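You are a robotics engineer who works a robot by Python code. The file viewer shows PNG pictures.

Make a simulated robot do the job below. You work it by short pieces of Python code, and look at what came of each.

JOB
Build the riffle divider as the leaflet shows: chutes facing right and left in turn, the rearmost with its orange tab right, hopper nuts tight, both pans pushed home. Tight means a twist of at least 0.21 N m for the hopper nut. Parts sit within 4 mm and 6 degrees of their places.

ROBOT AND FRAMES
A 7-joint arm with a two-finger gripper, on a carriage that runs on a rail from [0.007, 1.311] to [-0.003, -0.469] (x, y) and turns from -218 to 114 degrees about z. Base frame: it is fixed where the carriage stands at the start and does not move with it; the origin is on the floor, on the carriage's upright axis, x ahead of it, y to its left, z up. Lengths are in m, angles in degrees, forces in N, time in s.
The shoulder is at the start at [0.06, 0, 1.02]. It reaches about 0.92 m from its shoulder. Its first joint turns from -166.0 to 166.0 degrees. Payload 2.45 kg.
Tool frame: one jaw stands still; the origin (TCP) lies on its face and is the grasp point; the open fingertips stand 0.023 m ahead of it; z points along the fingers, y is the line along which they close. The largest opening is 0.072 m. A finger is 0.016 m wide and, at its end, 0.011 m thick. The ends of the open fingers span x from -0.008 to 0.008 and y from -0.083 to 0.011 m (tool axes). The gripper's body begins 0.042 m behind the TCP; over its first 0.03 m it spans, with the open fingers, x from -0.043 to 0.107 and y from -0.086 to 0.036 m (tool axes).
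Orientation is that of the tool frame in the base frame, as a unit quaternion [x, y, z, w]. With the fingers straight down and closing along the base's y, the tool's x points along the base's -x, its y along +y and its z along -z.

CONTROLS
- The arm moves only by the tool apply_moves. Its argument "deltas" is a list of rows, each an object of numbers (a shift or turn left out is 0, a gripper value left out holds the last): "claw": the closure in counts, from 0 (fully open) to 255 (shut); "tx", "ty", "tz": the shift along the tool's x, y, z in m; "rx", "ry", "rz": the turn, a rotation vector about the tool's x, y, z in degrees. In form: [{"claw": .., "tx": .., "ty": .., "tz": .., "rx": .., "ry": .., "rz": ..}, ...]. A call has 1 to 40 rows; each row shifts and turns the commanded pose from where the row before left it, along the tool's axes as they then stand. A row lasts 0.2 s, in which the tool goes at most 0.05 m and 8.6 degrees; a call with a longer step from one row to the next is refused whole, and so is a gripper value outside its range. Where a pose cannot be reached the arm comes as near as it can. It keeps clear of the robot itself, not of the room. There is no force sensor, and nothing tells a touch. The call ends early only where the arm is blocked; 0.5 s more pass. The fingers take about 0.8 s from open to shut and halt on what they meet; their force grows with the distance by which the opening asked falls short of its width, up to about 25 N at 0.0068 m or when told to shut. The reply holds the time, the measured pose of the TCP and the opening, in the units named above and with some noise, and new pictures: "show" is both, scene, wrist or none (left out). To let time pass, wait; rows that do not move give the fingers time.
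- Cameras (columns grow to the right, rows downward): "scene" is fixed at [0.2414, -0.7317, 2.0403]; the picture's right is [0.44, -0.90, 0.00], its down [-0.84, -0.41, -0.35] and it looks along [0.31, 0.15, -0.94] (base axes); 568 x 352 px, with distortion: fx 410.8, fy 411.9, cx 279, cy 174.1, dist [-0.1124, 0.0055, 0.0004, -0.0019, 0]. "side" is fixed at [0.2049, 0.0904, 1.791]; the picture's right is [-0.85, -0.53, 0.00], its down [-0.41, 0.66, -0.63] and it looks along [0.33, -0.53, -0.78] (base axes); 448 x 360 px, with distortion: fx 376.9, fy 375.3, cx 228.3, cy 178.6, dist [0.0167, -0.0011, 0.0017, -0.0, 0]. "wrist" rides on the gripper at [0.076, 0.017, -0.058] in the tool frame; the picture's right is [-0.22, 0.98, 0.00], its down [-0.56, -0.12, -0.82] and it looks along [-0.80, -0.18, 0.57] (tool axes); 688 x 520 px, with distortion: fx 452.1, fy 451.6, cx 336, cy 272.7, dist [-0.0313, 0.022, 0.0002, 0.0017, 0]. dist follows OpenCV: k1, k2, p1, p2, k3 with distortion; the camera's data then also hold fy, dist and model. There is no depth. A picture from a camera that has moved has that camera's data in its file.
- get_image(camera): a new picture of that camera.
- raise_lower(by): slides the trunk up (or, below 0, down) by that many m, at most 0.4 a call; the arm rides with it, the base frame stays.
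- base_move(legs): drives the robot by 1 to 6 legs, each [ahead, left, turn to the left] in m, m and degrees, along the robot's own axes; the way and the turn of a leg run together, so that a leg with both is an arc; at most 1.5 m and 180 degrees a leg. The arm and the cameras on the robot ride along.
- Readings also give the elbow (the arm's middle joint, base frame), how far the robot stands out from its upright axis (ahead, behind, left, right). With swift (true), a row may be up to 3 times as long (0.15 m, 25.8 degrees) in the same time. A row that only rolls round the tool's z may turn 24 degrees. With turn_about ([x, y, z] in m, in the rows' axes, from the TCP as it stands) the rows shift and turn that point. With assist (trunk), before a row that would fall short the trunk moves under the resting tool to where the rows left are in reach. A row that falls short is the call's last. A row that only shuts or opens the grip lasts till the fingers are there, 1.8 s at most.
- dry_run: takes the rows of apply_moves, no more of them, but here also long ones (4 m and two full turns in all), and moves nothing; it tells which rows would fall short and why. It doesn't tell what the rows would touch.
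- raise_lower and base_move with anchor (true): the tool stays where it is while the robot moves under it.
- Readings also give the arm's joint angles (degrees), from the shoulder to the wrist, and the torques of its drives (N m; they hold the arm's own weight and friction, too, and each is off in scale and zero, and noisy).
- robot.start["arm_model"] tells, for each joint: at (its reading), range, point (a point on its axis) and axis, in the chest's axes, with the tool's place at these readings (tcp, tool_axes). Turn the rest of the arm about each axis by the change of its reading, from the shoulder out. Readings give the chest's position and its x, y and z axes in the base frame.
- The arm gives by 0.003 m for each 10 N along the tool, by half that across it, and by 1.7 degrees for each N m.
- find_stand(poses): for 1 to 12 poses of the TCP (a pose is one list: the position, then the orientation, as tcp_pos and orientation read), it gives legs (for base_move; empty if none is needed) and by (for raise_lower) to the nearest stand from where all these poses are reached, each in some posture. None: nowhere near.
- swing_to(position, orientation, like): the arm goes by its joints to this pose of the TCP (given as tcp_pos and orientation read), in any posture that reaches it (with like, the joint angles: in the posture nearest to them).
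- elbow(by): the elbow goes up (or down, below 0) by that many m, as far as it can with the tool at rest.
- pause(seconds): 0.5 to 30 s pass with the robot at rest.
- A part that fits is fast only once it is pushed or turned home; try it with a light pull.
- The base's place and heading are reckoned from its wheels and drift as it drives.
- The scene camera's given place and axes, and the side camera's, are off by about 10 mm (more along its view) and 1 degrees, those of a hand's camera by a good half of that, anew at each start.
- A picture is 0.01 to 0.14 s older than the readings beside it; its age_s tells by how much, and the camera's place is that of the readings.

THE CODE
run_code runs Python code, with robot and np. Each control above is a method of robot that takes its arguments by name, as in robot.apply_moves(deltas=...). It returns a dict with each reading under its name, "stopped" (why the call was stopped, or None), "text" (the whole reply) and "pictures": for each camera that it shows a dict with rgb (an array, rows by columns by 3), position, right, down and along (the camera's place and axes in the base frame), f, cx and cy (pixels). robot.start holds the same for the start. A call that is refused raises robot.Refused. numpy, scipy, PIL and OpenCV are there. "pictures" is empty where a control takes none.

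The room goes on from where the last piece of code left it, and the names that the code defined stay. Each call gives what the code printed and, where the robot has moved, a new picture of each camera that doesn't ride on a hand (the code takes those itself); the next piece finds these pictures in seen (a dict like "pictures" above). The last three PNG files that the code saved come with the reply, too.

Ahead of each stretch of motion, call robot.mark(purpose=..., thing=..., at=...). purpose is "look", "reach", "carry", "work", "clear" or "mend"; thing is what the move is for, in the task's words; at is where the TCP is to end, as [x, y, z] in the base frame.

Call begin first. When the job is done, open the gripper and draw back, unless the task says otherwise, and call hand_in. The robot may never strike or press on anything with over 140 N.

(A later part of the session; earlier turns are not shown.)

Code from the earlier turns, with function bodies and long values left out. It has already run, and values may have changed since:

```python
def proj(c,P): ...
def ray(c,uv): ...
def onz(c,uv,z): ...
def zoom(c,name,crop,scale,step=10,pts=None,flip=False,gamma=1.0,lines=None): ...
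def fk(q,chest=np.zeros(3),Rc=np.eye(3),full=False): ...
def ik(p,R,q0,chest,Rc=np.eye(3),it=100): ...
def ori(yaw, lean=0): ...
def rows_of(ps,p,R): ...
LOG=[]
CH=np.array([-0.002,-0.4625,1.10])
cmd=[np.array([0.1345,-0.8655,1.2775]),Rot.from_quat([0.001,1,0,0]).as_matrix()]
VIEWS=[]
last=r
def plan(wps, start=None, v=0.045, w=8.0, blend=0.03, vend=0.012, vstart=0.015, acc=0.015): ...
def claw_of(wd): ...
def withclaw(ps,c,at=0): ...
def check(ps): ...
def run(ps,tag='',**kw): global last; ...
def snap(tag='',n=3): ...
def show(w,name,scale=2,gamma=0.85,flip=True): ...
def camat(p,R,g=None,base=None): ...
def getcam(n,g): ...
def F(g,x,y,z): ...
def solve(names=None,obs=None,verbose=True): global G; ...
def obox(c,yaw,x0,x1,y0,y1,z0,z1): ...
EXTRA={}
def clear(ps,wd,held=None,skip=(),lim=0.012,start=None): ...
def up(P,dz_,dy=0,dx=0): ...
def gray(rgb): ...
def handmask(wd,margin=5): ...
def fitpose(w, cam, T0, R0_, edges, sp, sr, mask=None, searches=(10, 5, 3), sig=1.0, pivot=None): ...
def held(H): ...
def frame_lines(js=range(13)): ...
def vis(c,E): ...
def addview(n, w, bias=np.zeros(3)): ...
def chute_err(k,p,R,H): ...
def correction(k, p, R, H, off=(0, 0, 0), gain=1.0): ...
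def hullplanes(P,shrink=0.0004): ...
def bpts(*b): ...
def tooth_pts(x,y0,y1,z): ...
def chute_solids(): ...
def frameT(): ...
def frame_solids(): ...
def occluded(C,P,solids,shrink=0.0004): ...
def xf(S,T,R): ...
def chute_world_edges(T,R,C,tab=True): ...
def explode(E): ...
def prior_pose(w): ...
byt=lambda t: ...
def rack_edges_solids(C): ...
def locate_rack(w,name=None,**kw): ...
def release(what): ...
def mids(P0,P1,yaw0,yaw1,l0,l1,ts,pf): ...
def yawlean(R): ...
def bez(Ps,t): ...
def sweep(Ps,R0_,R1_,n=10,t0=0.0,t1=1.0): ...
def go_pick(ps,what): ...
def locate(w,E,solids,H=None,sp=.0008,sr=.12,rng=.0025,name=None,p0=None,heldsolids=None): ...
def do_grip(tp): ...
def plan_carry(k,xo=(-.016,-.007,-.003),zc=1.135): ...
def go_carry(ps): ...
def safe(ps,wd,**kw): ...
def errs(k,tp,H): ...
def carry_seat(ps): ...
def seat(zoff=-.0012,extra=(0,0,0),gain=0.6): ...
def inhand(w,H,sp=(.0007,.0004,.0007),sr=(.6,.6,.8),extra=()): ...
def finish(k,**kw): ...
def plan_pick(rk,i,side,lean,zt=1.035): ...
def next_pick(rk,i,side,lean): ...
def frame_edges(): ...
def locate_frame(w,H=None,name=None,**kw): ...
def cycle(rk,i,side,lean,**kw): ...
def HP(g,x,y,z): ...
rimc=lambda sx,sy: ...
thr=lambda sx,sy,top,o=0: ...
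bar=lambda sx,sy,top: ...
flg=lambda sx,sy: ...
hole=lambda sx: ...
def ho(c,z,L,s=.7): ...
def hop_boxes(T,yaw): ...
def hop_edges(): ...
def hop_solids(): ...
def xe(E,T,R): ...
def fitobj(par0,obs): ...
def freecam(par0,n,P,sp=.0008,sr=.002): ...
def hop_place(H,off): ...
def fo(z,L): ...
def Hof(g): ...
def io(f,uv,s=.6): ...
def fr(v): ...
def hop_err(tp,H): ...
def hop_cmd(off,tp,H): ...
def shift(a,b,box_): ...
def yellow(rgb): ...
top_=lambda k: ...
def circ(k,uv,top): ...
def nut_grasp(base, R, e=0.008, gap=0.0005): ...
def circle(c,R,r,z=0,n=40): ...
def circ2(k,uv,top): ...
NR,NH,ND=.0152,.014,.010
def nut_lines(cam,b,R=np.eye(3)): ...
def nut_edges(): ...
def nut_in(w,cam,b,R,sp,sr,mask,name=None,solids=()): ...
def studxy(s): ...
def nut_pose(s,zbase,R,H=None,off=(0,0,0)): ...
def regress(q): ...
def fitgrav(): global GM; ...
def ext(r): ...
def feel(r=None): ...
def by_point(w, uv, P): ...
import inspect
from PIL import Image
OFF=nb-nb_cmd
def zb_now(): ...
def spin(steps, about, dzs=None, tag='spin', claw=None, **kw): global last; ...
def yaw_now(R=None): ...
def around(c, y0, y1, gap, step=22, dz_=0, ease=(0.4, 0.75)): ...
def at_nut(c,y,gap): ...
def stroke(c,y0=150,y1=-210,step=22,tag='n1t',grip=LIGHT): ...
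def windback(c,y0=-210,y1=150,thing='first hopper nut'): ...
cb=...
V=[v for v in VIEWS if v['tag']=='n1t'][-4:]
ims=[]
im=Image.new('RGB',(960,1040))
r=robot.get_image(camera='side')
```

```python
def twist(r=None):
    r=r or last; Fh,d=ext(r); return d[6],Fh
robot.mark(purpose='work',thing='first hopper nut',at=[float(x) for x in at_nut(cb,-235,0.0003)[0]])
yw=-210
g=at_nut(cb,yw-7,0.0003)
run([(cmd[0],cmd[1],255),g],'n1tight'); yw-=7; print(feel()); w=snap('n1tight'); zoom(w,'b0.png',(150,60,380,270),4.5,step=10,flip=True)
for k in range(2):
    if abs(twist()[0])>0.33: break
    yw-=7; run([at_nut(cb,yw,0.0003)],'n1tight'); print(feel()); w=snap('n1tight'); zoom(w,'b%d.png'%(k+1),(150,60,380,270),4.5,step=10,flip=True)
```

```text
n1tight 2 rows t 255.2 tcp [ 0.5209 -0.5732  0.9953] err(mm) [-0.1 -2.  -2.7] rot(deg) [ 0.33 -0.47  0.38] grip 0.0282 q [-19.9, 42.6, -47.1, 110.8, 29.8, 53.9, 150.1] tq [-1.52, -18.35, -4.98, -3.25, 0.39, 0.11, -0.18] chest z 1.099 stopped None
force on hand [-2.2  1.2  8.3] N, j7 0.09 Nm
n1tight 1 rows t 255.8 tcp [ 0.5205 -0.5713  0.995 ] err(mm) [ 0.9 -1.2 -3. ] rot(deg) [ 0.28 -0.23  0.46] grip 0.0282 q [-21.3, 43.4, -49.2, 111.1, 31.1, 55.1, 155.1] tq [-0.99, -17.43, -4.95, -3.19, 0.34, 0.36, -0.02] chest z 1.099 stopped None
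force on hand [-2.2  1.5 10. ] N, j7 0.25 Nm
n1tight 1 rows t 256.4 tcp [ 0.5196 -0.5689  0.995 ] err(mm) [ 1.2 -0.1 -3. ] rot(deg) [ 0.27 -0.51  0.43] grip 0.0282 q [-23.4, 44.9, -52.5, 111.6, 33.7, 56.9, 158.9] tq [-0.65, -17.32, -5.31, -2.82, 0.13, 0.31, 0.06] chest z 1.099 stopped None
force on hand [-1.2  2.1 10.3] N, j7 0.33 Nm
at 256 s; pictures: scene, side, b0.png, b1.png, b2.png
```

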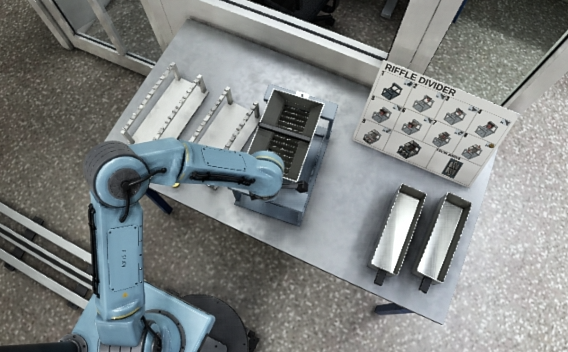

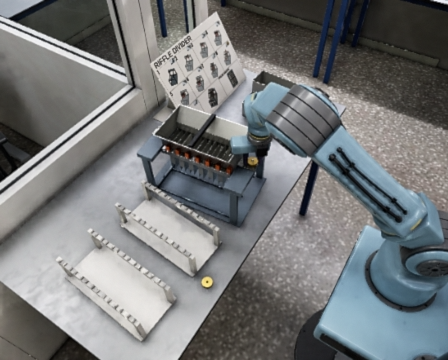

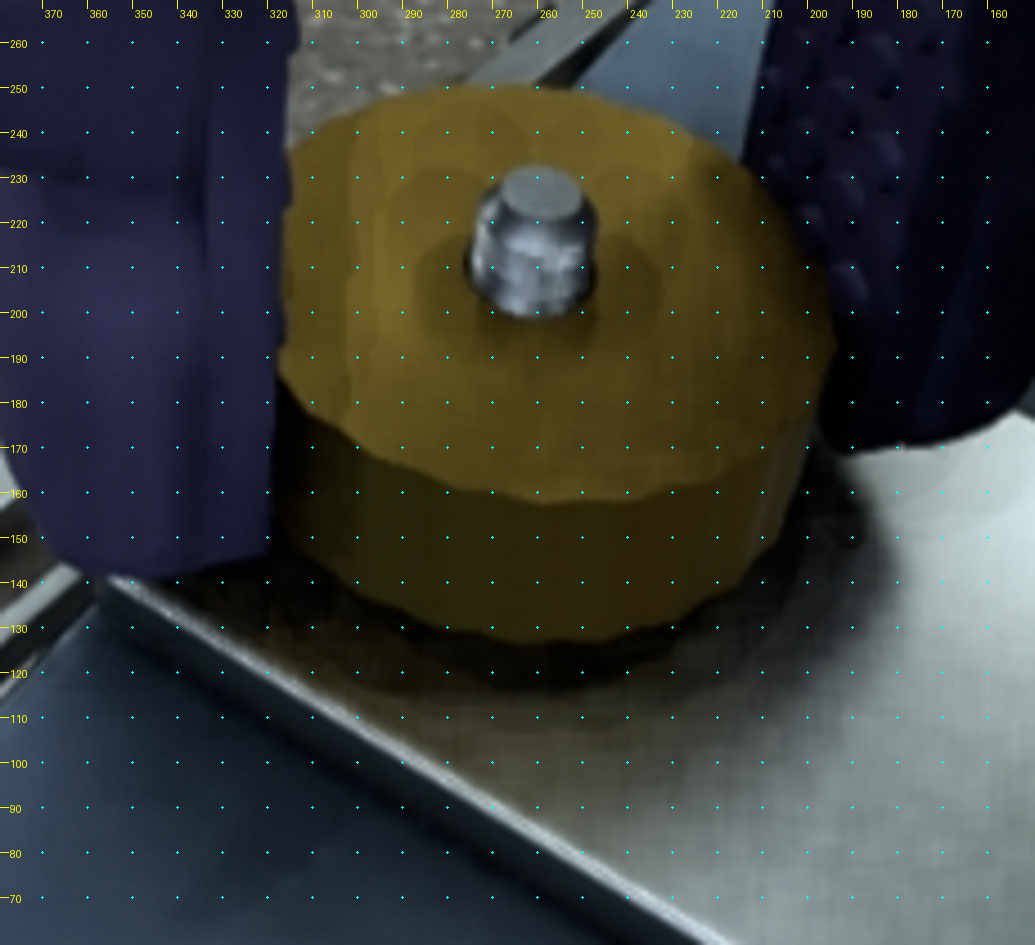

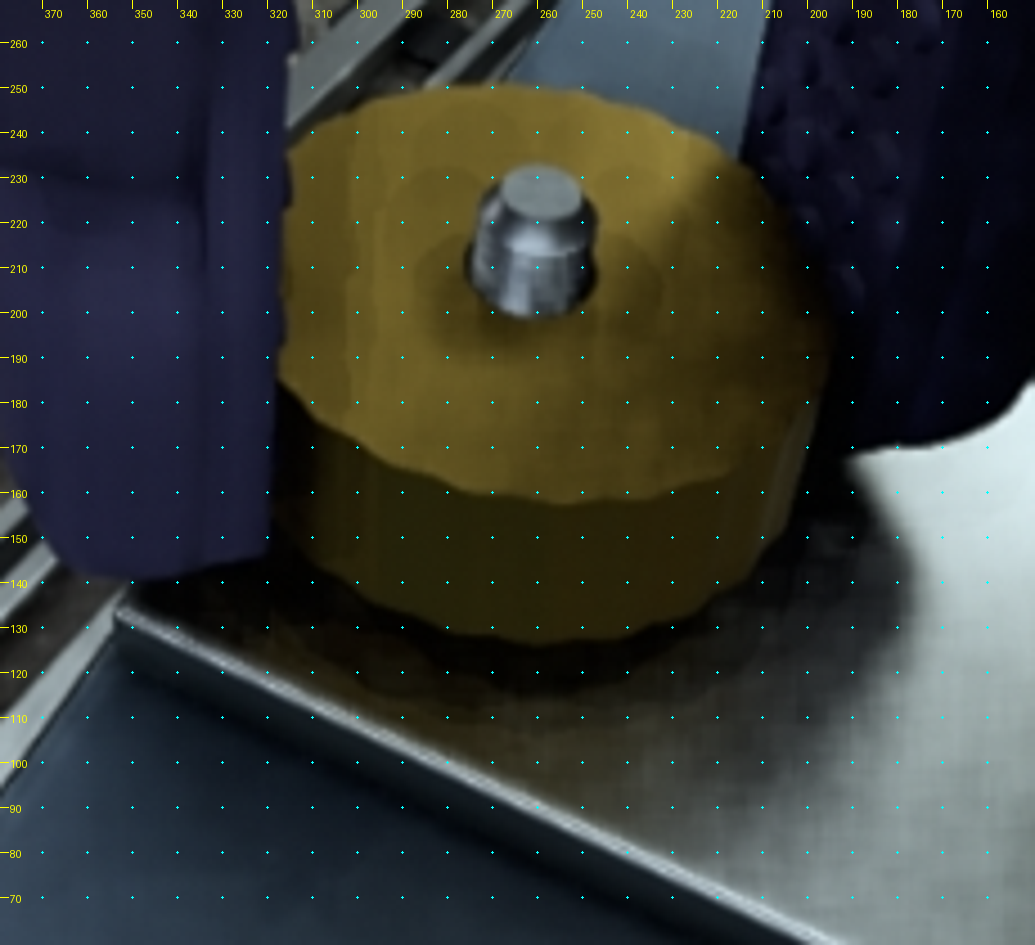

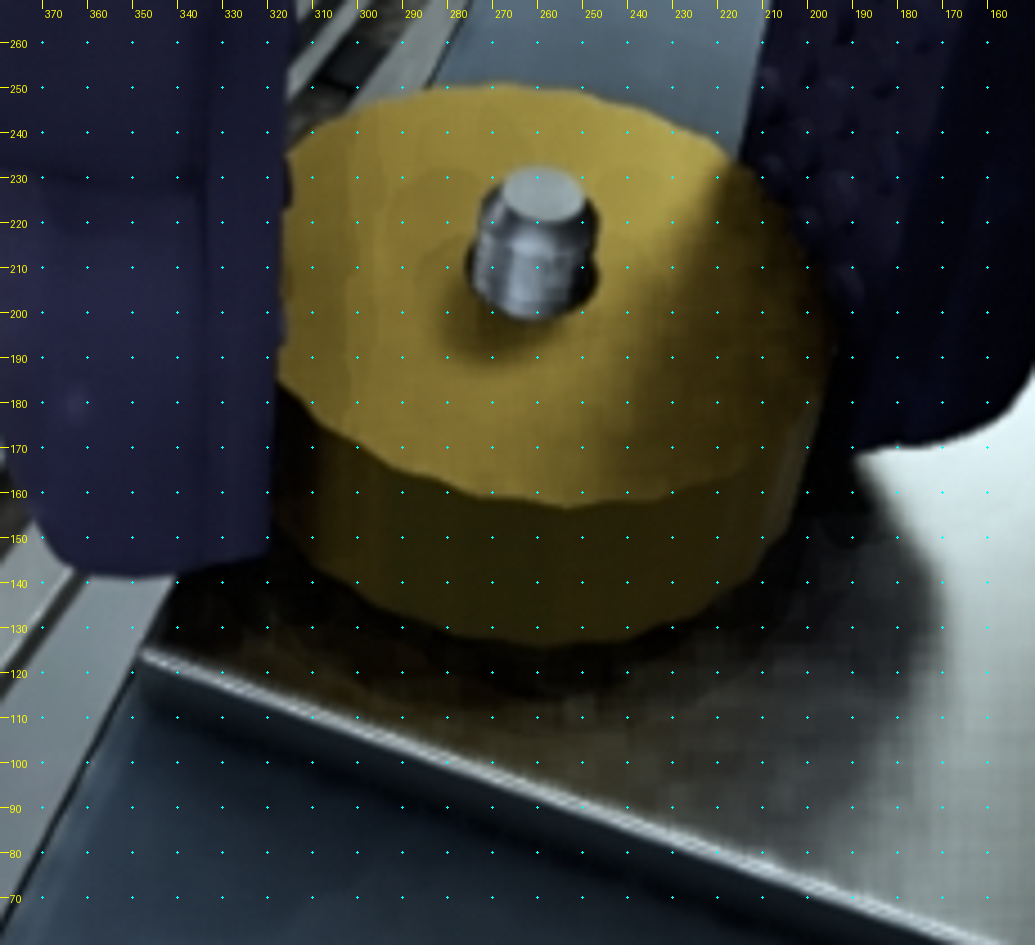

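```python
print({k:(np.round(v[0],4),np.round(v[-1],4)) if isinstance(v,tuple) else v for k,v in EXTRA.items()})
T=getcam('T',G); print(T['position'])
for uv in [(368,433),(330,435),(250,441),(160,449),(60,452),(470,431),(520,455),(540,500)]:
    d=ray(T,[uv])[0] if np.ndim(ray(T,[uv]))==2 else ray(T,uv)
    print(uv,np.round(d,3),'at x=.008',np.round(T['position']+d*(0.008-T['position'][0])/d[0],4),'at z=-.042',np.round(T['position']+d*(-0.042-T['position'][2])/d[2],4))
am=robot.start['arm_model']; print(am)
```

```text
{'pans': (array([ 0.64  , -1.0125,  0.821 ]), array([0.18  , 0.1275, 0.041 ])), 'hopend-1': (array([ 0.57  , -0.5563,  0.9965]), array([0.001 , 0.0751, 0.0344])), 'hopside-1': (array([ 0.696 , -0.6025,  1.0092]), array([0.1207, 0.0164, 0.0218])), 'hopfl-1': (array([ 0.5429, -0.559 ,  0.9636]), array([0.0272, 0.02  , 0.0015])), 'hopend1': (array([ 0.8101, -0.532 ,  0.9965]), array([0.001 , 0.0751, 0.0344])), 'hopside1': (array([ 0.6841, -0.4857,  1.0092]), array([0.1207, 0.0164, 0.0218])), 'hopfl1': (array([ 0.8372, -0.5292,  0.9636]), array([0.0272, 0.02  , 0.0015])), 'hopbar': (array([ 0.69  , -0.5441,  1.0346]), array([0.0066, 0.0722, 0.0052])), 'nutL': (array([ 0.4874, -0.2462,  0.7872]), array([0.015 , 0.015 , 0.0058]))}
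[ 0.0695  0.0175 -0.0566]
(368, 433) [-0.953 -0.133  0.273] at x=.008 [ 0.008  0.009 -0.039] at z=-.042 [ 0.0184  0.0104 -0.042 ]
(330, 435) [-0.94  -0.211  0.27 ] at x=.008 [ 0.008   0.0037 -0.039 ] at z=-.042 [ 0.0184  0.0061 -0.042 ]
(250, 441) [-0.894 -0.369  0.253] at x=.008 [ 0.008  -0.0078 -0.0392] at z=-.042 [ 0.0178 -0.0038 -0.042 ]
(160, 449) [-0.821 -0.524  0.226] at x=.008 [ 0.008  -0.0217 -0.0397] at z=-.042 [ 0.0163 -0.0164 -0.042 ]
(60, 452) [-0.722 -0.661  0.203] at x=.008 [ 0.008  -0.0387 -0.0394] at z=-.042 [ 0.0173 -0.0303 -0.042 ]
(470, 431) [-0.961  0.074  0.267] at x=.008 [ 0.008   0.0222 -0.0395] at z=-.042 [ 0.0168  0.0216 -0.042 ]
(520, 455) [-0.963  0.159  0.217] at x=.008 [ 0.008   0.0277 -0.0428] at z=-.042 [ 0.0045  0.0283 -0.042 ]
(540, 500) [-0.974  0.179  0.139] at x=.008 [ 0.008   0.0288 -0.0479] at z=-.042 [-0.0331  0.0363 -0.042 ]
{'at': [105.31, 7.78, 29.91, 96.92, -30.96, 91.07, -101.65], 'range': [[-164.0, 164.0], [-84.0, 118.0], [-147.0, 147.0], [2.0, 147.0], [-164.0, 164.0], [-164.0, 164.0], [-172.0, 172.0]], 'point': [[0.06, 0.0, -0.1684], [0.06, 0.0, 0.0], [0.0557, -0.0159, 0.1206], [0.0552, -0.0897, 0.3977], [0.0817, -0.1963, 0.4103], [0.1382, -0.4029, 0.3583], [0.1383, -0.4029, 0.2883]], 'axis': [[0.0, 0.0, -1.0], [0.9645, -0.264, 0.0], [-0.0357, -0.1305, 0.9908], [0.9665, 0.2477, 0.0675], [0.2567, -0.9373, -0.2358], [0.8482, -0.1757, -0.4997], [0.0005, -0.0003, -1.0]], 'slides': [False, False, False, False, False, False, False], 'tcp': [0.1383, -0.403, 0.1767], 'tool_axes': [[-1.0, 0.0007, -0.0005], [0.0007, 1.0, -0.0003], [0.0005, -0.0003, -1.0]]}
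at 256 s; pictures: none, as the robot has not moved
```

```python
def lean_pose(top,yaw,th,a=0.003,e=0.0045,gap=0.0005):
    R=ori(yaw,-th); Q=np.array(top,float)-[0,0,e]
    return Q-R@np.array([-a,-(NR+gap),0.023]),R
nLtop=np.array([0.4882,-0.2462,0.7950])
for y in range(-230,181,15):
    P=lean_pose(nLtop,y,21)
    print(y,clear([P],0.042,skip=('nutL',),lim=0.02,start=up(P,0.03)))
print(EXTRA['hopend1'],EXTRA['hopend-1'])
```

```text
-230 reach 0.470; fix-table 8.7@0, mov-table 8.7@0
-215 reach 0.453; fix-table 8.7@0, mov-table 8.7@0
-200 reach 0.440; fix-table 8.7@0, mov-table 8.7@0, cam-rackB1 17.6@0
-185 reach 0.430; cam-rackB1 5.7@0, fix-table 8.7@0, mov-table 8.7@0
-170 reach 0.426; cam-rackB1 -4.5@0, fix-table 8.7@0, mov-table 8.7@0
-155 reach 0.427; cam-rackB1 -4.9@0, fix-table 8.7@0, mov-table 8.7@0
-140 reach 0.434; cam-rackB1 -5.3@0, fix-table 8.7@0, mov-table 8.7@0, fix-rackB1 18.5@0
-125 reach 0.445; cam-rackB1 4.5@0, fix-table 8.7@0, mov-table 8.7@0, wrist-rackB1 14.7@0, housing-rackB1 15.6@0, fix-rackB1 16.3@0
-110 reach 0.460; housing-rackB1 3.7@0, wrist-rackB1 6.9@0, fix-table 8.7@0, mov-table 8.7@0, fix-rackB1 15.4@0, cam-rackB1 19.2@0
-95 reach 0.478; housing-rackB1 -1.2@0, wrist-rackB1 0.4@0, fix-table 8.7@0, mov-table 8.7@0, cam-rackA0 14.7@0, fix-rackB1 14.8@0
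-80 reach 0.496; wrist-rackB1 -4.8@0, housing-rackB1 -4.2@0, fix-table 8.7@0, mov-table 8.7@0, cam-rackA0 10.5@0, fix-rackB1 10.8@0
-65 reach 0.514; housing-rackB1 -5.6@0, wrist-rackB1 -5.5@0, fix-rackB1 4.9@0, fix-table 8.7@0, mov-table 8.7@0
-50 reach 0.530; housing-rackB1 -5.7@0, wrist-rackB1 -4.6@0, fix-rackB1 3.7@0, fix-table 8.7@0, mov-table 8.7@0
-35 reach 0.544; wrist-rackB1 -5.7@0, housing-rackB1 -5.6@0, fix-table 8.7@0, mov-table 8.7@0, fix-rackB1 9.9@0
-20 reach 0.555; wrist-rackB1 -5.3@0, housing-rackB1 -4.2@0, fix-table 8.7@0, mov-table 8.7@0, fix-rackB1 14.9@0
-5 reach 0.563; wrist-rackB1 -5.7@0, housing-rackB1 -3.5@0, fix-table 8.7@0, mov-table 8.7@0
10 reach 0.566; housing-rackB1 -5.7@0, wrist-rackB1 -4.8@0, fix-table 8.7@0, mov-table 8.7@0, mov-rackB1 13.5@0
25 reach 0.565; housing-rackB1 -5.7@0, wrist-rackB1 0.9@0, mov-rackB1 5.8@0, fix-table 8.7@0, mov-table 8.7@0
40 reach 0.560; housing-rackB1 -5.7@0, mov-rackB1 -1.3@0, fix-table 8.7@0, mov-table 8.7@0, wrist-rackB1 9.4@0, wrist-rackA0 16.2@0
55 reach 0.551; housing-rackB1 -5.6@0, mov-rackB1 -1.6@0, fix-table 8.7@0, mov-table 8.7@0, wrist-rackB1 16.7@0
70 reach 0.538; housing-rackB1 -5.6@0, mov-rackB1 2.3@0, fix-table 8.7@0, mov-table 8.7@0
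85 reach 0.523; housing-rackB1 0.1@0, mov-rackB1 4.2@0, fix-table 8.7@0, mov-table 8.7@0
100 reach 0.506; mov-rackB1 5.8@0, fix-table 8.7@0, mov-table 8.7@0, housing-rackB1 12.1@0
115 reach 0.488; fix-table 8.7@0, mov-table 8.7@0, mov-rackB1 10.9@0, housing-rackA0 14.8@0
130 reach 0.470; fix-table 8.7@0, mov-table 8.7@0
145 reach 0.453; fix-table 8.7@0, mov-table 8.7@0
160 reach 0.440; fix-table 8.7@0, mov-table 8.7@0, cam-rackB1 17.6@0
175 reach 0.430; cam-rackB1 5.7@0, fix-table 8.7@0, mov-table 8.7@0
(array([ 0.8101, -0.532 ,  0.9965]), array([[ 0.9949, -0.1007,  0.    ],
       [ 0.1007,  0.9949,  0.    ],
       [ 0.    ,  0.    ,  1.    ]]), array([0.001 , 0.0751, 0.0344])) (array([ 0.57  , -0.5563,  0.9965]), array([[ 0.9949, -0.1007,  0.    ],
       [ 0.1007,  0.9949,  0.    ],
       [ 0.    ,  0.    ,  1.    ]]), array([0.001 , 0.0751, 0.0344]))
at 256 s; pictures: none, as the robot has not moved
```

```python
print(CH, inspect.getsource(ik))
rs=studxy(1); print(rs)
for th in (19.5,20.5,21.5):
  for y in (175,170,165,160,155,150,145):
    P=lean_pose(rs+[0,0,0.981],y,th,a=0.003,e=0.004,gap=-0.0008)
    print(th,y,clear([P],0.0282,skip=('stud','hopfl'),lim=0.012,start=P))
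```

```text
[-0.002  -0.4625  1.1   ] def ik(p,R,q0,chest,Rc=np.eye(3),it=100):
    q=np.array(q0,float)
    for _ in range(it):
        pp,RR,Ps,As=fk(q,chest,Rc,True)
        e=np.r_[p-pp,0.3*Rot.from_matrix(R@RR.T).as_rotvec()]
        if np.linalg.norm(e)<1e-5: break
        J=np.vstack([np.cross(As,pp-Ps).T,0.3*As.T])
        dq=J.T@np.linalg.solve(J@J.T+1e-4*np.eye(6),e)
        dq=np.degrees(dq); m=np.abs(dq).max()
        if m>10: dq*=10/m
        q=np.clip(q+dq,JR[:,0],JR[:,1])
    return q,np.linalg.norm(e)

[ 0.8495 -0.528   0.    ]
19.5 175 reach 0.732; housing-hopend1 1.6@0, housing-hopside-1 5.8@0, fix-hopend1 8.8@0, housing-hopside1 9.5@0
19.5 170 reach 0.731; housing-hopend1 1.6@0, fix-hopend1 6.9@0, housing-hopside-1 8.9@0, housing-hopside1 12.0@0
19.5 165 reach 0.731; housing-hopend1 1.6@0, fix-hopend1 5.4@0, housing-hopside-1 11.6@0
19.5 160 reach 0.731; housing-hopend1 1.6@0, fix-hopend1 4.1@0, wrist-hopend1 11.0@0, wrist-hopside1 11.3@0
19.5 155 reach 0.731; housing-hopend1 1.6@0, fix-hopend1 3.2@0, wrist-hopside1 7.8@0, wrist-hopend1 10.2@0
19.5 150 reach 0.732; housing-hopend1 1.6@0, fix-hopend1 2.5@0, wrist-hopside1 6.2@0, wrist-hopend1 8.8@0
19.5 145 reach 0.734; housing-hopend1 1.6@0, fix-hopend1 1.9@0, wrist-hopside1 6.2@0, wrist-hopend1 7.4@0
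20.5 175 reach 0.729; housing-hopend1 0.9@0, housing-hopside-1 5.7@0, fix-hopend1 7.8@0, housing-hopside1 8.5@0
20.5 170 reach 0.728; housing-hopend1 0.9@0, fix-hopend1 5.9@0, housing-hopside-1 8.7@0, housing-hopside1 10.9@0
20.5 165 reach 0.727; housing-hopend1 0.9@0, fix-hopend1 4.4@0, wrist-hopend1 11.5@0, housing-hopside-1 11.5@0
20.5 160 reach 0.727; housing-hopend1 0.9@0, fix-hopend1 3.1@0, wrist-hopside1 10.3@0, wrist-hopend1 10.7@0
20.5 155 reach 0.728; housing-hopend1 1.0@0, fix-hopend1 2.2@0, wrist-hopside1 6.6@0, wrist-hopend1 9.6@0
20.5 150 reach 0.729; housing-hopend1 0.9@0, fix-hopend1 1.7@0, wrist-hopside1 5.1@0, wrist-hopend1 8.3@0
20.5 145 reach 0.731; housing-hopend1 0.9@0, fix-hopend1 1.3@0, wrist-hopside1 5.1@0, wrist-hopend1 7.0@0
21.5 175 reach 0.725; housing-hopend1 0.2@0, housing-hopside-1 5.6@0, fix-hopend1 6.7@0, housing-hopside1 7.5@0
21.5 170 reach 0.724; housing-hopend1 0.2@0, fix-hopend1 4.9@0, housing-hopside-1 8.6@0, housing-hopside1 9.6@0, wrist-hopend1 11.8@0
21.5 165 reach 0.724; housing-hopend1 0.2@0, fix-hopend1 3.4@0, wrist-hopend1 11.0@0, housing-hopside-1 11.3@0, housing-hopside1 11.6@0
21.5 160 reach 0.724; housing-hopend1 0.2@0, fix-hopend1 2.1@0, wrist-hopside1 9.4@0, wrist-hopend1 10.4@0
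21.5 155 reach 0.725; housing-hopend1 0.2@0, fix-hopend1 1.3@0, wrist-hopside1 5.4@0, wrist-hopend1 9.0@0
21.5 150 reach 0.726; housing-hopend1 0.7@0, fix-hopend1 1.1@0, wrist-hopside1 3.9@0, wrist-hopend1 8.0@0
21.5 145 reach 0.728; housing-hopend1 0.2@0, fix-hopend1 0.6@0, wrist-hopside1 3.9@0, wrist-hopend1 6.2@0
at 256 s; pictures: none, as the robot has not moved
```

```python
V=[v for v in VIEWS if v['tag']=='n1t']
v160=V[1]; v50=V[0]; vb=[v for v in VIEWS if v['tag']=='n1b'][-1]; vt=[v for v in VIEWS if v['tag']=='n1tight']; vh=[v for v in VIEWS if v['tag']=='n1hover2'][-1]
ST=studxy(-1)+[0,0,G['zs']]
def pose_by_stud(w,uv):
    # orientation from the readings, place from the stud's tip (two freedoms) and the stud's axis lying in the hand's midplane
    p,R=prior_pose(w); d=ray(T,[uv])[0]; c=T['position']
    best=None
    ts=np.linspace(0.07,0.16,2000); Pt=c+ts[:,None]*d; pp=ST-Pt@R.T
    i=np.argmin(np.linalg.norm((pp-p-OFF*np.array([0,0,0]))[:,:2],axis=1)); return pp[i],R,Pt[i]
for w,uv in [(vb,(244.0,214.2)),(V[2],(260.7,215.8)),(V[-1],(258.0,227.0)),(v50,(262.7,208.6))]:
    p,R,Pt=pose_by_stud(w,uv); print(np.round(p-w['cmd'][0],4),np.round(Pt,4))
def rimlines(c,d=0.0389,h=1.0309):
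    return [proj(c,np.array([F(G,-G['xs']+d+t,y,h) for y in np.linspace(-.075,.075,30)])) for t in (0,0.002)]
p,R,_=pose_by_stud(vb,(244.0,214.2)); zoom(vb,'a.png',(0,0,200,300),3.5,step=20,flip=True,lines=rimlines(camat(p,R)))
p,R=prior_pose(v160); p=ST+[0,0,-0.002]-R@np.array([-0.0003,-0.0144,0.0157]); zoom(v160,'b.png',(100,200,600,340),2.2,step=20,flip=True,lines=rimlines(camat(p,R)))
p,R,_=pose_by_stud(v50,(262.7,208.6)); zoom(v50,'c.png',(0,250,350,520),3,step=20,flip=True,lines=rimlines(camat(p,R)))
```

```text
[ 0.0007 -0.0007 -0.002 ] [ 0.0001 -0.0184  0.0132]
[ 0.0002 -0.0007 -0.0027] [ 0.0006 -0.0141  0.0114]
[ 0.0005 -0.0005 -0.0033] [ 0.0003 -0.0145  0.0085]
[ 0.001  -0.0001 -0.0003] [ 0.0002 -0.014   0.014 ]
at 256 s; pictures: a.png, b.png, c.png
```

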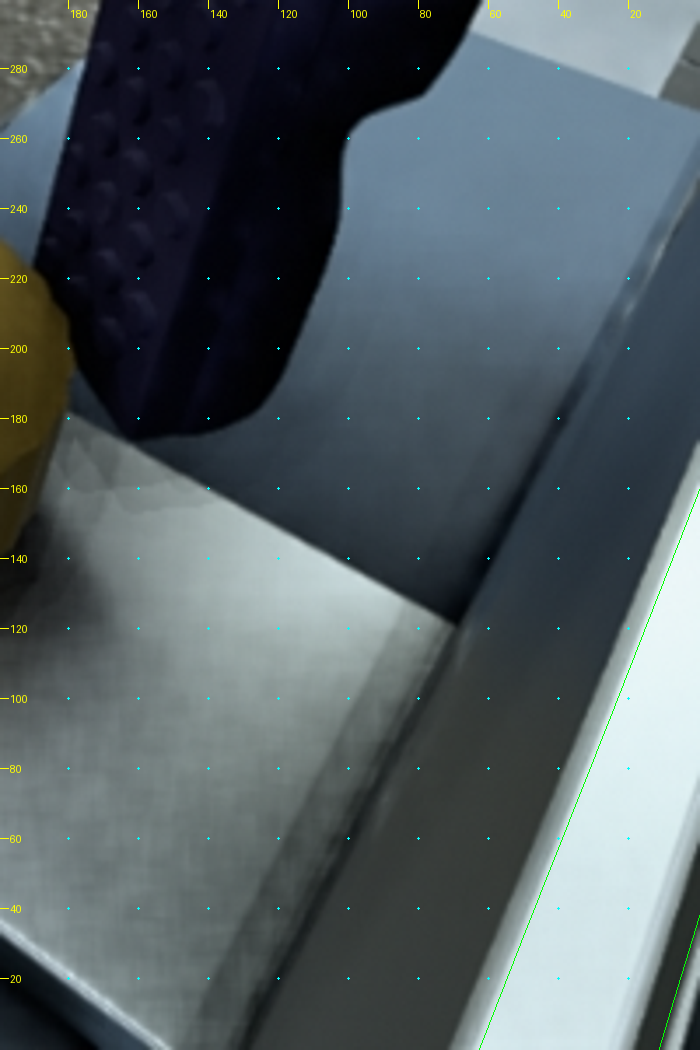

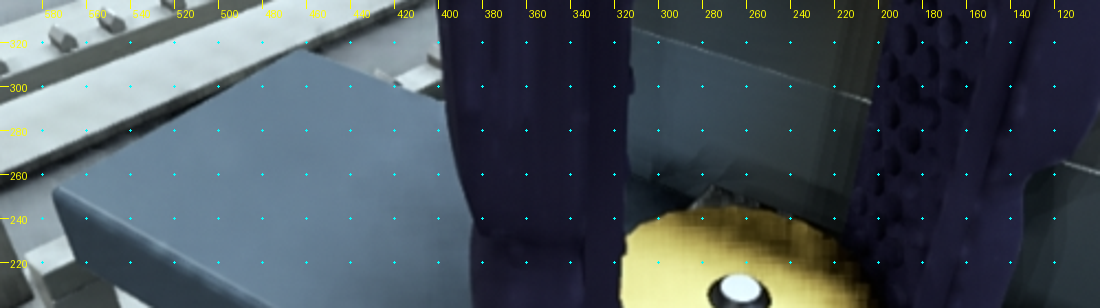

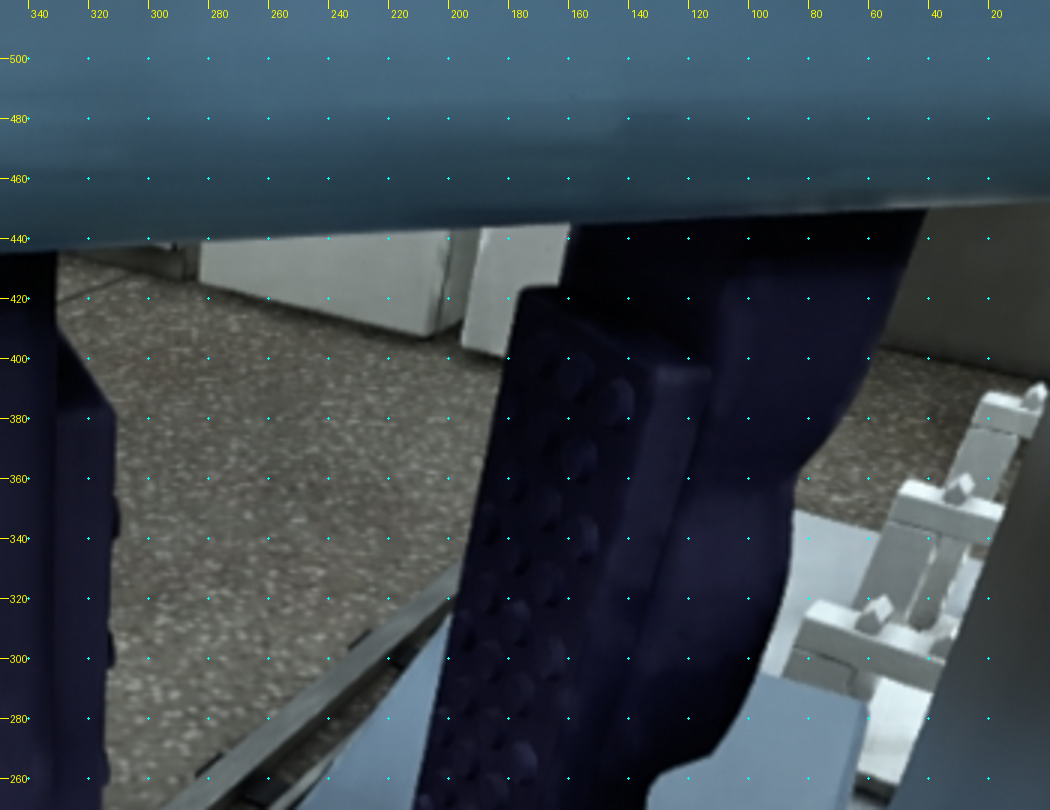

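```python
v50=V[1]; v160=V[2]
for w,uv in [(vb,(244.0,214.2)),(V[3],(260.7,215.8)),(V[-1],(258.0,227.0)),(v50,(262.7,208.6))]:
    p,R,Pt=pose_by_stud(w,uv); print(np.round(p-w['cmd'][0],4),np.round(Pt,4))
p,R=prior_pose(v160); p=ST+[0,0,-0.002]-R@np.array([-0.0003,-0.0144,0.0157]); print(p-v160['cmd'][0]); zoom(v160,'b.png',(100,200,600,340),2.2,step=20,flip=True,lines=rimlines(camat(p,R)))
p,R,_=pose_by_stud(v50,(262.7,208.6)); zoom(v50,'c.png',(0,250,350,520),3,step=20,flip=True,lines=rimlines(camat(p,R)))
```

```text
[ 0.0007 -0.0007 -0.002 ] [ 0.0001 -0.0184  0.0132]
[ 0.0009 -0.0004 -0.0019] [-0.0002 -0.0145  0.0123]
[ 0.0005 -0.0005 -0.0033] [ 0.0003 -0.0145  0.0085]
[ 0.0007 -0.001   0.0009] [-0.0009 -0.0145  0.0151]
[ 0.0011 -0.0007 -0.0005]
at 256 s; pictures: b.png, c.png
```

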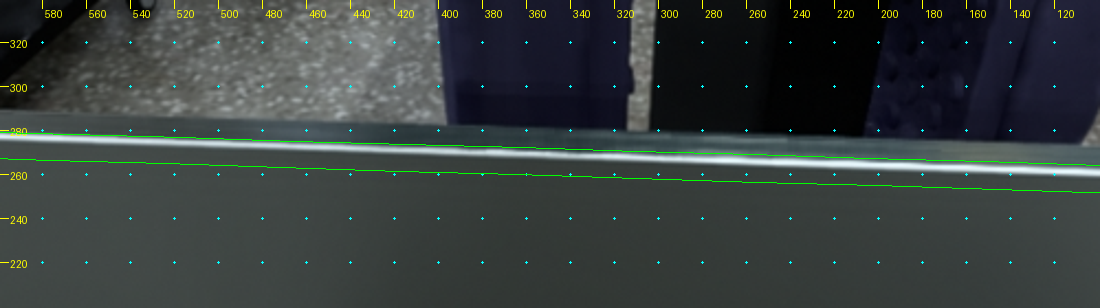

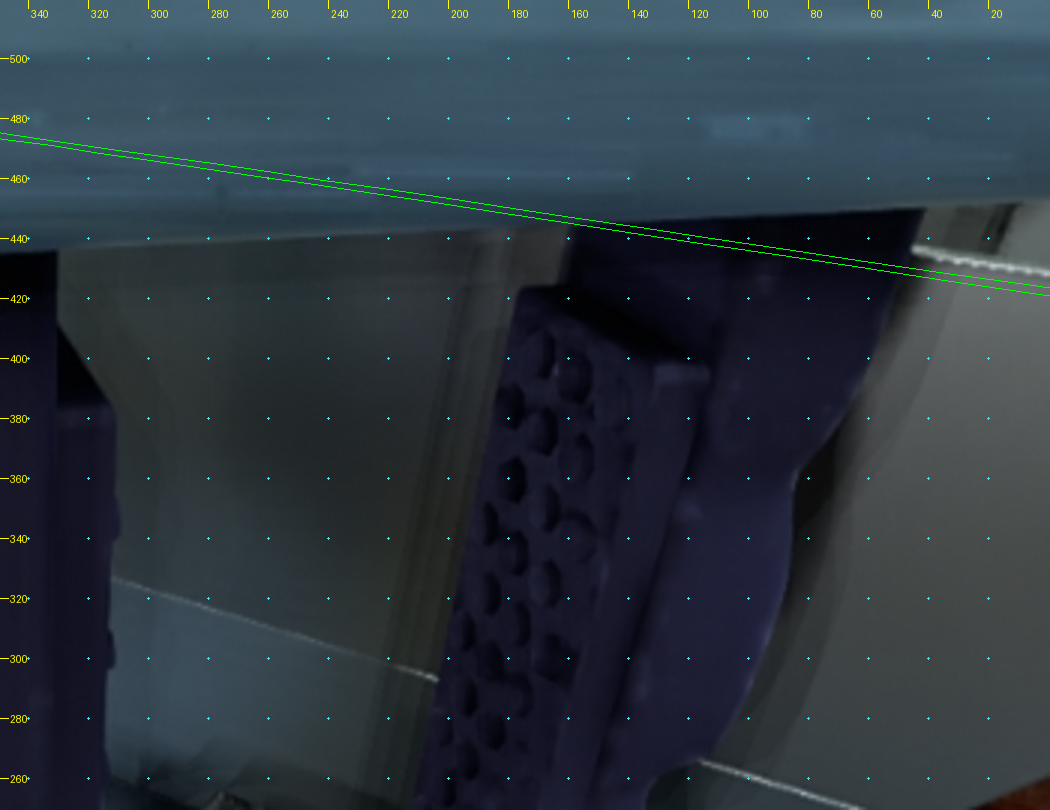

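```python
for k in ('hopend1','hopend-1','hopside1','hopside-1'):
    c_,R_,h_=EXTRA[k]; EXTRA[k]=(c_+[-0.0006,0,0.0005],R_,h_+[0,0,0.0005])
EXTRA['nutF']=obox(studxy(-1),0,-.0152,.0152,-.0152,.0152,.965,.981)
def bez(Ps,t):
    Ps=[np.array(p,float) for p in Ps]
    while len(Ps)>1: Ps=[a*(1-t)+b*t for a,b in zip(Ps[:-1],Ps[1:])]
    return Ps[0]
def smooth(t,a,b): 
    u=np.clip((t-a)/(b-a),0,1); return u*u*(3-2*u)
TH=20.5; OFF=np.array([0.0007,-0.0006,-0.003])
Hov=lean_pose(nLtop+[0,0,0.028]-OFF,145,TH,a=0.003,e=0.0,gap=0.005)
P1=at_nut(cb,yw,0.0034); P2=up(P1,0.022)
B=[P2[0],P2[0]+[-0.05,0.03,0.03],[0.47,-0.36,1.08],Hov[0]+[-0.02,-0.01,0.13],Hov[0]]
wps=[(P2[0],P2[1],0.006)]
for t in np.linspace(0,1,25)[1:]:
    u=np.clip(t/0.88,0,1); yy=yw+(145-yw)*(0.85*u+0.15*(1-(1-u)**2))
    wps.append((bez(B,t),ori(yy,-TH*smooth(t,0.35,0.95)),0.01))
ps2=plan(wps,start=P1,v=0.045,w=19,vstart=0.012,vend=0.008,acc=0.008)
ps=[(cmd[0],cmd[1],claw_of(0.0362)),P1]+withclaw(ps2,claw_of(0.042),at=8)
print(len(ps)); 
tr=lambda ps:[(p[0]+OFF,)+tuple(p[1:]) for p in ps]
print(clear(tr(ps[2:10]),0.0362,start=tr(ps)[1],lim=0.02)); print(clear(tr(ps[10:]),0.042,start=tr(ps)[9],lim=0.02))
rows=rows_of(ps,*cmd); print(np.round([np.linalg.norm([r['rx'],r['ry'],r['rz']]) for r in rows],0)); print(np.round([1000*np.linalg.norm([r['tx'],r['ty'],r['tz']]) for r in rows],0))
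print(check(ps))
```

```text
28
reach 0.480; fix-nutF -2.3@0, mov-nutF -2.0@0, mov-hopend-1 6.6@0, housing-hopend-1 11.1@0, housing-hopside1 11.1@0, fix-hopfl-1 12.9@0, mov-hopfl-1 12.9@0, fix-stud-1 13.7@0
reach 0.458; 
[ 0.  0.  0.  5. 12. 15. 18. 19. 19. 19. 19. 19. 19. 19. 19. 19. 19. 19. 19. 19. 19. 19. 19. 17. 11.  1.  0.  0.]
[ 0.  3. 12. 11.  6.  9. 12. 13. 15. 16. 17. 18. 19. 19. 20. 20. 20. 20. 21. 21. 21. 22. 23. 22. 25. 25. 17.  9.]
every row is in reach
at 256 s; pictures: scene, side
```

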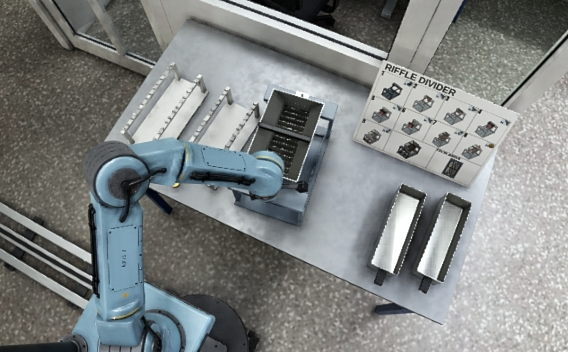

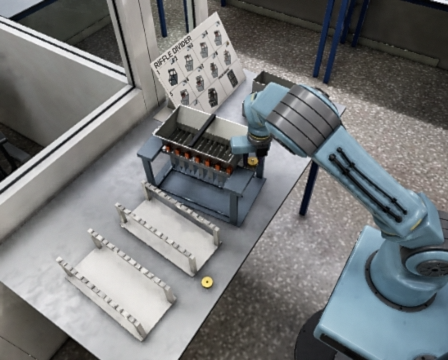

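```python
robot.mark(purpose='clear',thing='first hopper nut',at=[float(x) for x in P1[0]])
run(ps[:2],'n1rel'); print(feel()); w=snap('n1rel'); zoom(w,'a.png',(150,60,380,270),4.5,step=10,flip=True)
robot.mark(purpose='reach',thing='second hopper nut',at=[float(x) for x in lean_pose(nLtop,145,TH)[0]])
run(ps[2:],'ton2',swift=True); print(feel())
w=snap('n2hov',5); show(w,'w.png',scale=1.5)
```

```text
n1rel 2 rows t 258.0 tcp [ 0.5168 -0.571   0.9937] err(mm) [ 0.8 -0.2 -4.3] rot(deg) [ 0.11 -0.31  0.33] grip 0.0365 q [-24.2, 45.7, -54.1, 111.8, 34.6, 57.9, 157.7] tq [-0.78, -18.68, -5.4, -4.0, 0.25, 0.06, -0.24] chest z 1.100 stopped None
force on hand [-2.8  2.1  7.9] N, j7 0.03 Nm
ton2 26 rows t 263.7 tcp [ 0.4716 -0.2597  0.8457] err(mm) [-0.  -0.6 -2.9] rot(deg) [0.19 0.03 0.03] grip 0.0423 q [-31.1, 50.8, 3.3, 118.9, -90.6, 24.9, -36.1] tq [-1.04, -22.46, -0.4, -2.04, 0.03, 0.3, -0.23] chest z 1.100 stopped None
force on hand [ 0.  -0.2 -0.7] N, j7 -0.01 Nm
at 264 s; pictures: scene, side, a.png, w.png
```

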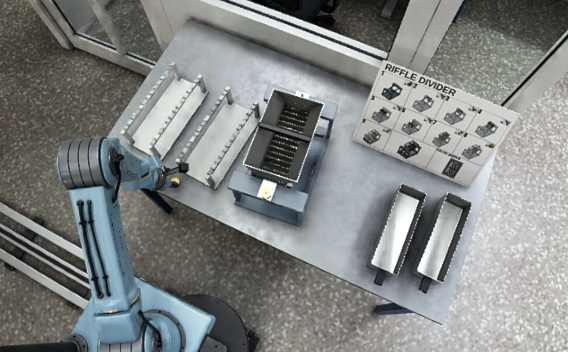

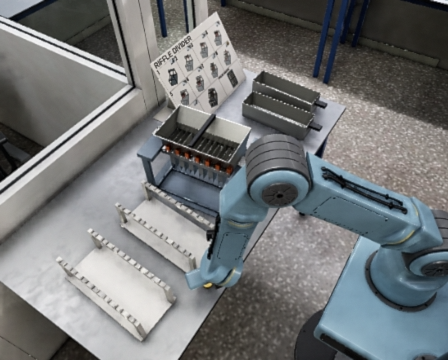

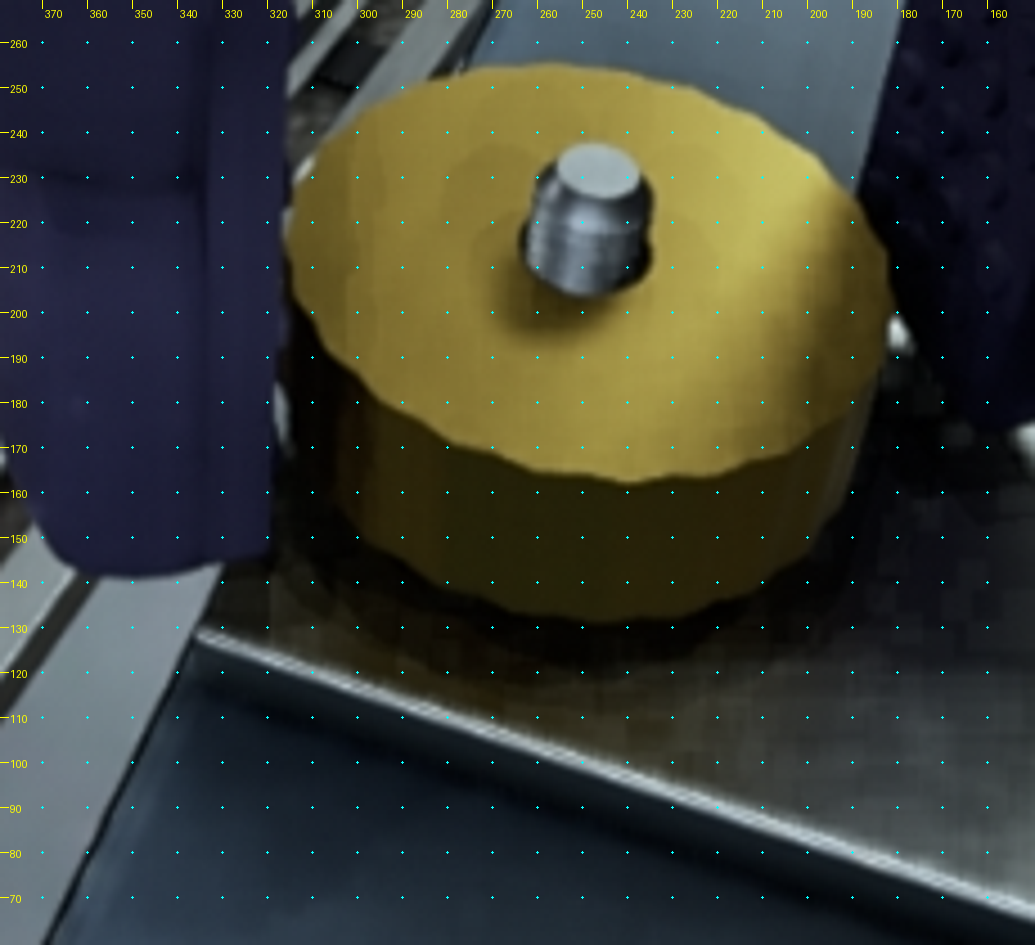

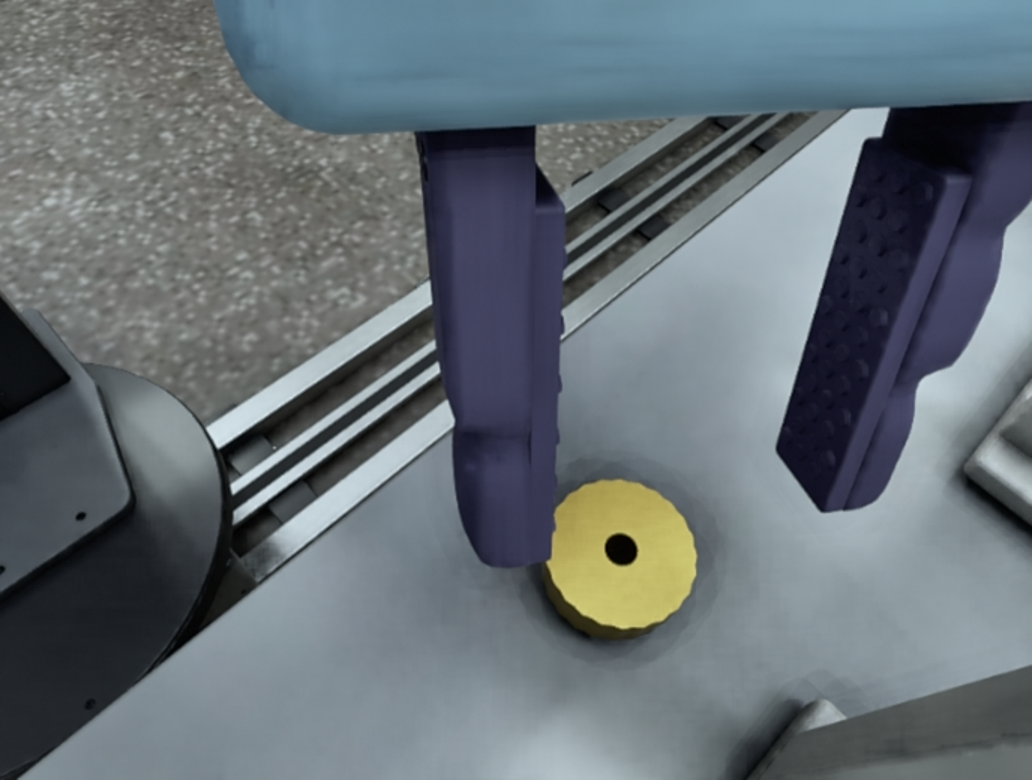

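```python
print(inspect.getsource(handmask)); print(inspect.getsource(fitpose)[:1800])
p,R=prior_pose(w); print(p-cmd[0], w['meas'][0]-cmd[0])
p=cmd[0]+OFF; cam=camat(p,R)
Q=onz(cam,[(688-621/1.5-.5,520-549.5/1.5-.5)],0.7950)[0]; print(Q)
Tn,Rn=nut_in(w,cam,Q-[0,0,NH],np.eye(3),0.003,0.002,handmask(0.042),name=None)
print(Tn,Tn+[0,0,NH]); zoom(w,'a.png',(200,80,350,220),7,step=10,flip=True,gamma=.7,lines=nut_lines(cam,Tn,Rn))
```

```text
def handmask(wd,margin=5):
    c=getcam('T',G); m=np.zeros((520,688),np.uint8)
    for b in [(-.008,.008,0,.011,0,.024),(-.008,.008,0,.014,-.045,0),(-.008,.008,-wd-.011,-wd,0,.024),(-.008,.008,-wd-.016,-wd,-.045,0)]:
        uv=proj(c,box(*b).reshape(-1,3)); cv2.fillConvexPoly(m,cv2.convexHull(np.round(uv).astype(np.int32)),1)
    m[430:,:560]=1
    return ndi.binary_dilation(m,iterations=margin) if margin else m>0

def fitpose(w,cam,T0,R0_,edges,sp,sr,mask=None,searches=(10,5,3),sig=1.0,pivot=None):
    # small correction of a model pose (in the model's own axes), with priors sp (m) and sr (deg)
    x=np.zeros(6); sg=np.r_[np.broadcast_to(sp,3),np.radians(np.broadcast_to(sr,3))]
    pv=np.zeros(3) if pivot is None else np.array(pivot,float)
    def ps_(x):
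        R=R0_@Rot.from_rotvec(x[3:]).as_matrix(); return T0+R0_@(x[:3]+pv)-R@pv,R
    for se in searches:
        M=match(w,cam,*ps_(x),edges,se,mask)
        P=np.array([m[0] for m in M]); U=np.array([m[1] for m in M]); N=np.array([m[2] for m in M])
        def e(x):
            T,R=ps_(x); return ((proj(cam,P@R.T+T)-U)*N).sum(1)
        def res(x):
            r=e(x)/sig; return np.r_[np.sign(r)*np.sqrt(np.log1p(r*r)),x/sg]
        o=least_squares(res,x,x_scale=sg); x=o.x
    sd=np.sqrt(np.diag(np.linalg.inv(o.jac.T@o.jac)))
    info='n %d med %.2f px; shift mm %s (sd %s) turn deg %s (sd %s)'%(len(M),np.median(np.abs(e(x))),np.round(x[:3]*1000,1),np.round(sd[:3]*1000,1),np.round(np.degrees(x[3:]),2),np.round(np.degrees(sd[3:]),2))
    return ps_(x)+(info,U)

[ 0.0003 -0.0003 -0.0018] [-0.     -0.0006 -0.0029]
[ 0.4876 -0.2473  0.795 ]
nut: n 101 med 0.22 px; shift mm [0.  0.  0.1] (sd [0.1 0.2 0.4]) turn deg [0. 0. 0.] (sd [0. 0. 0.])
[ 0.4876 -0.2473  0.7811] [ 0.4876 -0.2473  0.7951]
at 264 s; pictures: a.png
```

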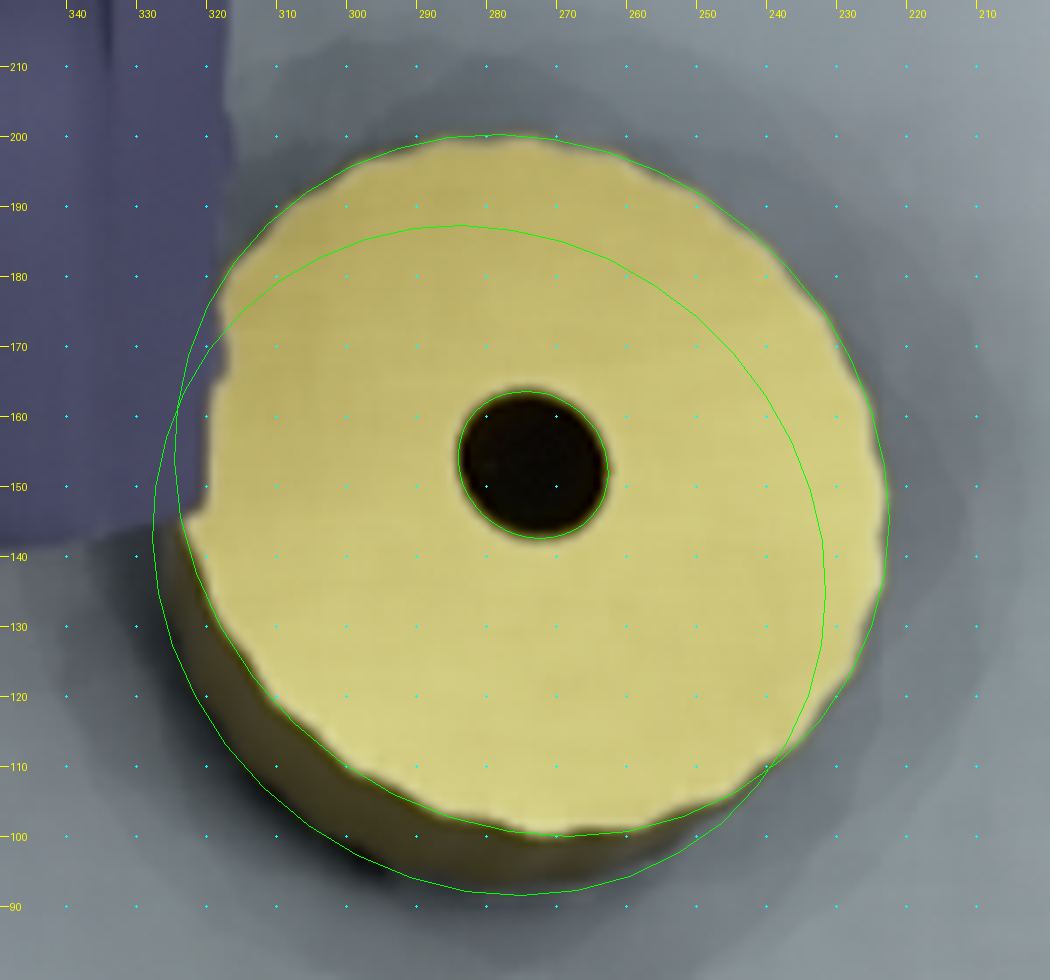

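```python
top=Tn+[0,0,NH]-OFF
Pa=lean_pose(top+[0,0,0.006],145,TH,a=0.003,e=0.0055,gap=0.003); Pg=lean_pose(top,145,TH,a=0.003,e=0.0055,gap=0.0003)
ps=plan([(Pa[0],Pa[1],0.005),Pg],v=0.012,vstart=0.008,vend=0.003,acc=0.004)
ps=withclaw(ps,claw_of(0.037),0)+[(Pg[0],Pg[1],255)]
print(clear(tr(ps),0.04,skip=('nutL',),start=(cmd[0]+OFF,cmd[1])))
run(ps,'n2grip'); print(feel())
w=snap('n2grip',5)
b0=cmd[1].T@(Tn-OFF-cmd[0]); 
HN2=nut_in(w,T,b0,cmd[1].T,0.002,1.0,handmask(0.029)); print(b0,HN2[0],np.degrees(np.arcsin(HN2[1][:2,2])))
zoom(w,'a.png',(160,90,380,300),4.5,step=0,flip=True,gamma=.7,lines=nut_lines(T,*HN2))
```

```text
reach 0.453; fix-table 7.8@4, mov-table 7.8@4
n2grip 6 rows t 265.6 tcp [ 0.474  -0.2566  0.8132] err(mm) [ 0.3 -0.2 -2. ] rot(deg) [0.17 0.04 0.14] grip 0.0284 q [-32.2, 55.4, 1.9, 116.9, -97.2, 23.6, -28.3] tq [-1.31, -22.4, -0.4, -1.69, 0.09, 0.44, -0.2] chest z 1.100 stopped None
force on hand [ 0.  -0.5  0.9] N, j7 0.02 Nm
nut: n 82 med 0.38 px; shift mm [-0.7 -1.  -1.1] (sd [0.1 0.2 0.3]) turn deg [0.23 0.02 0.  ] (sd [0.61 0.64 1.  ])
[-0.006  -0.0155  0.031 ] [-0.0064 -0.0143  0.032 ] [20.6479  0.1767]
at 266 s; pictures: scene, side, a.png
```

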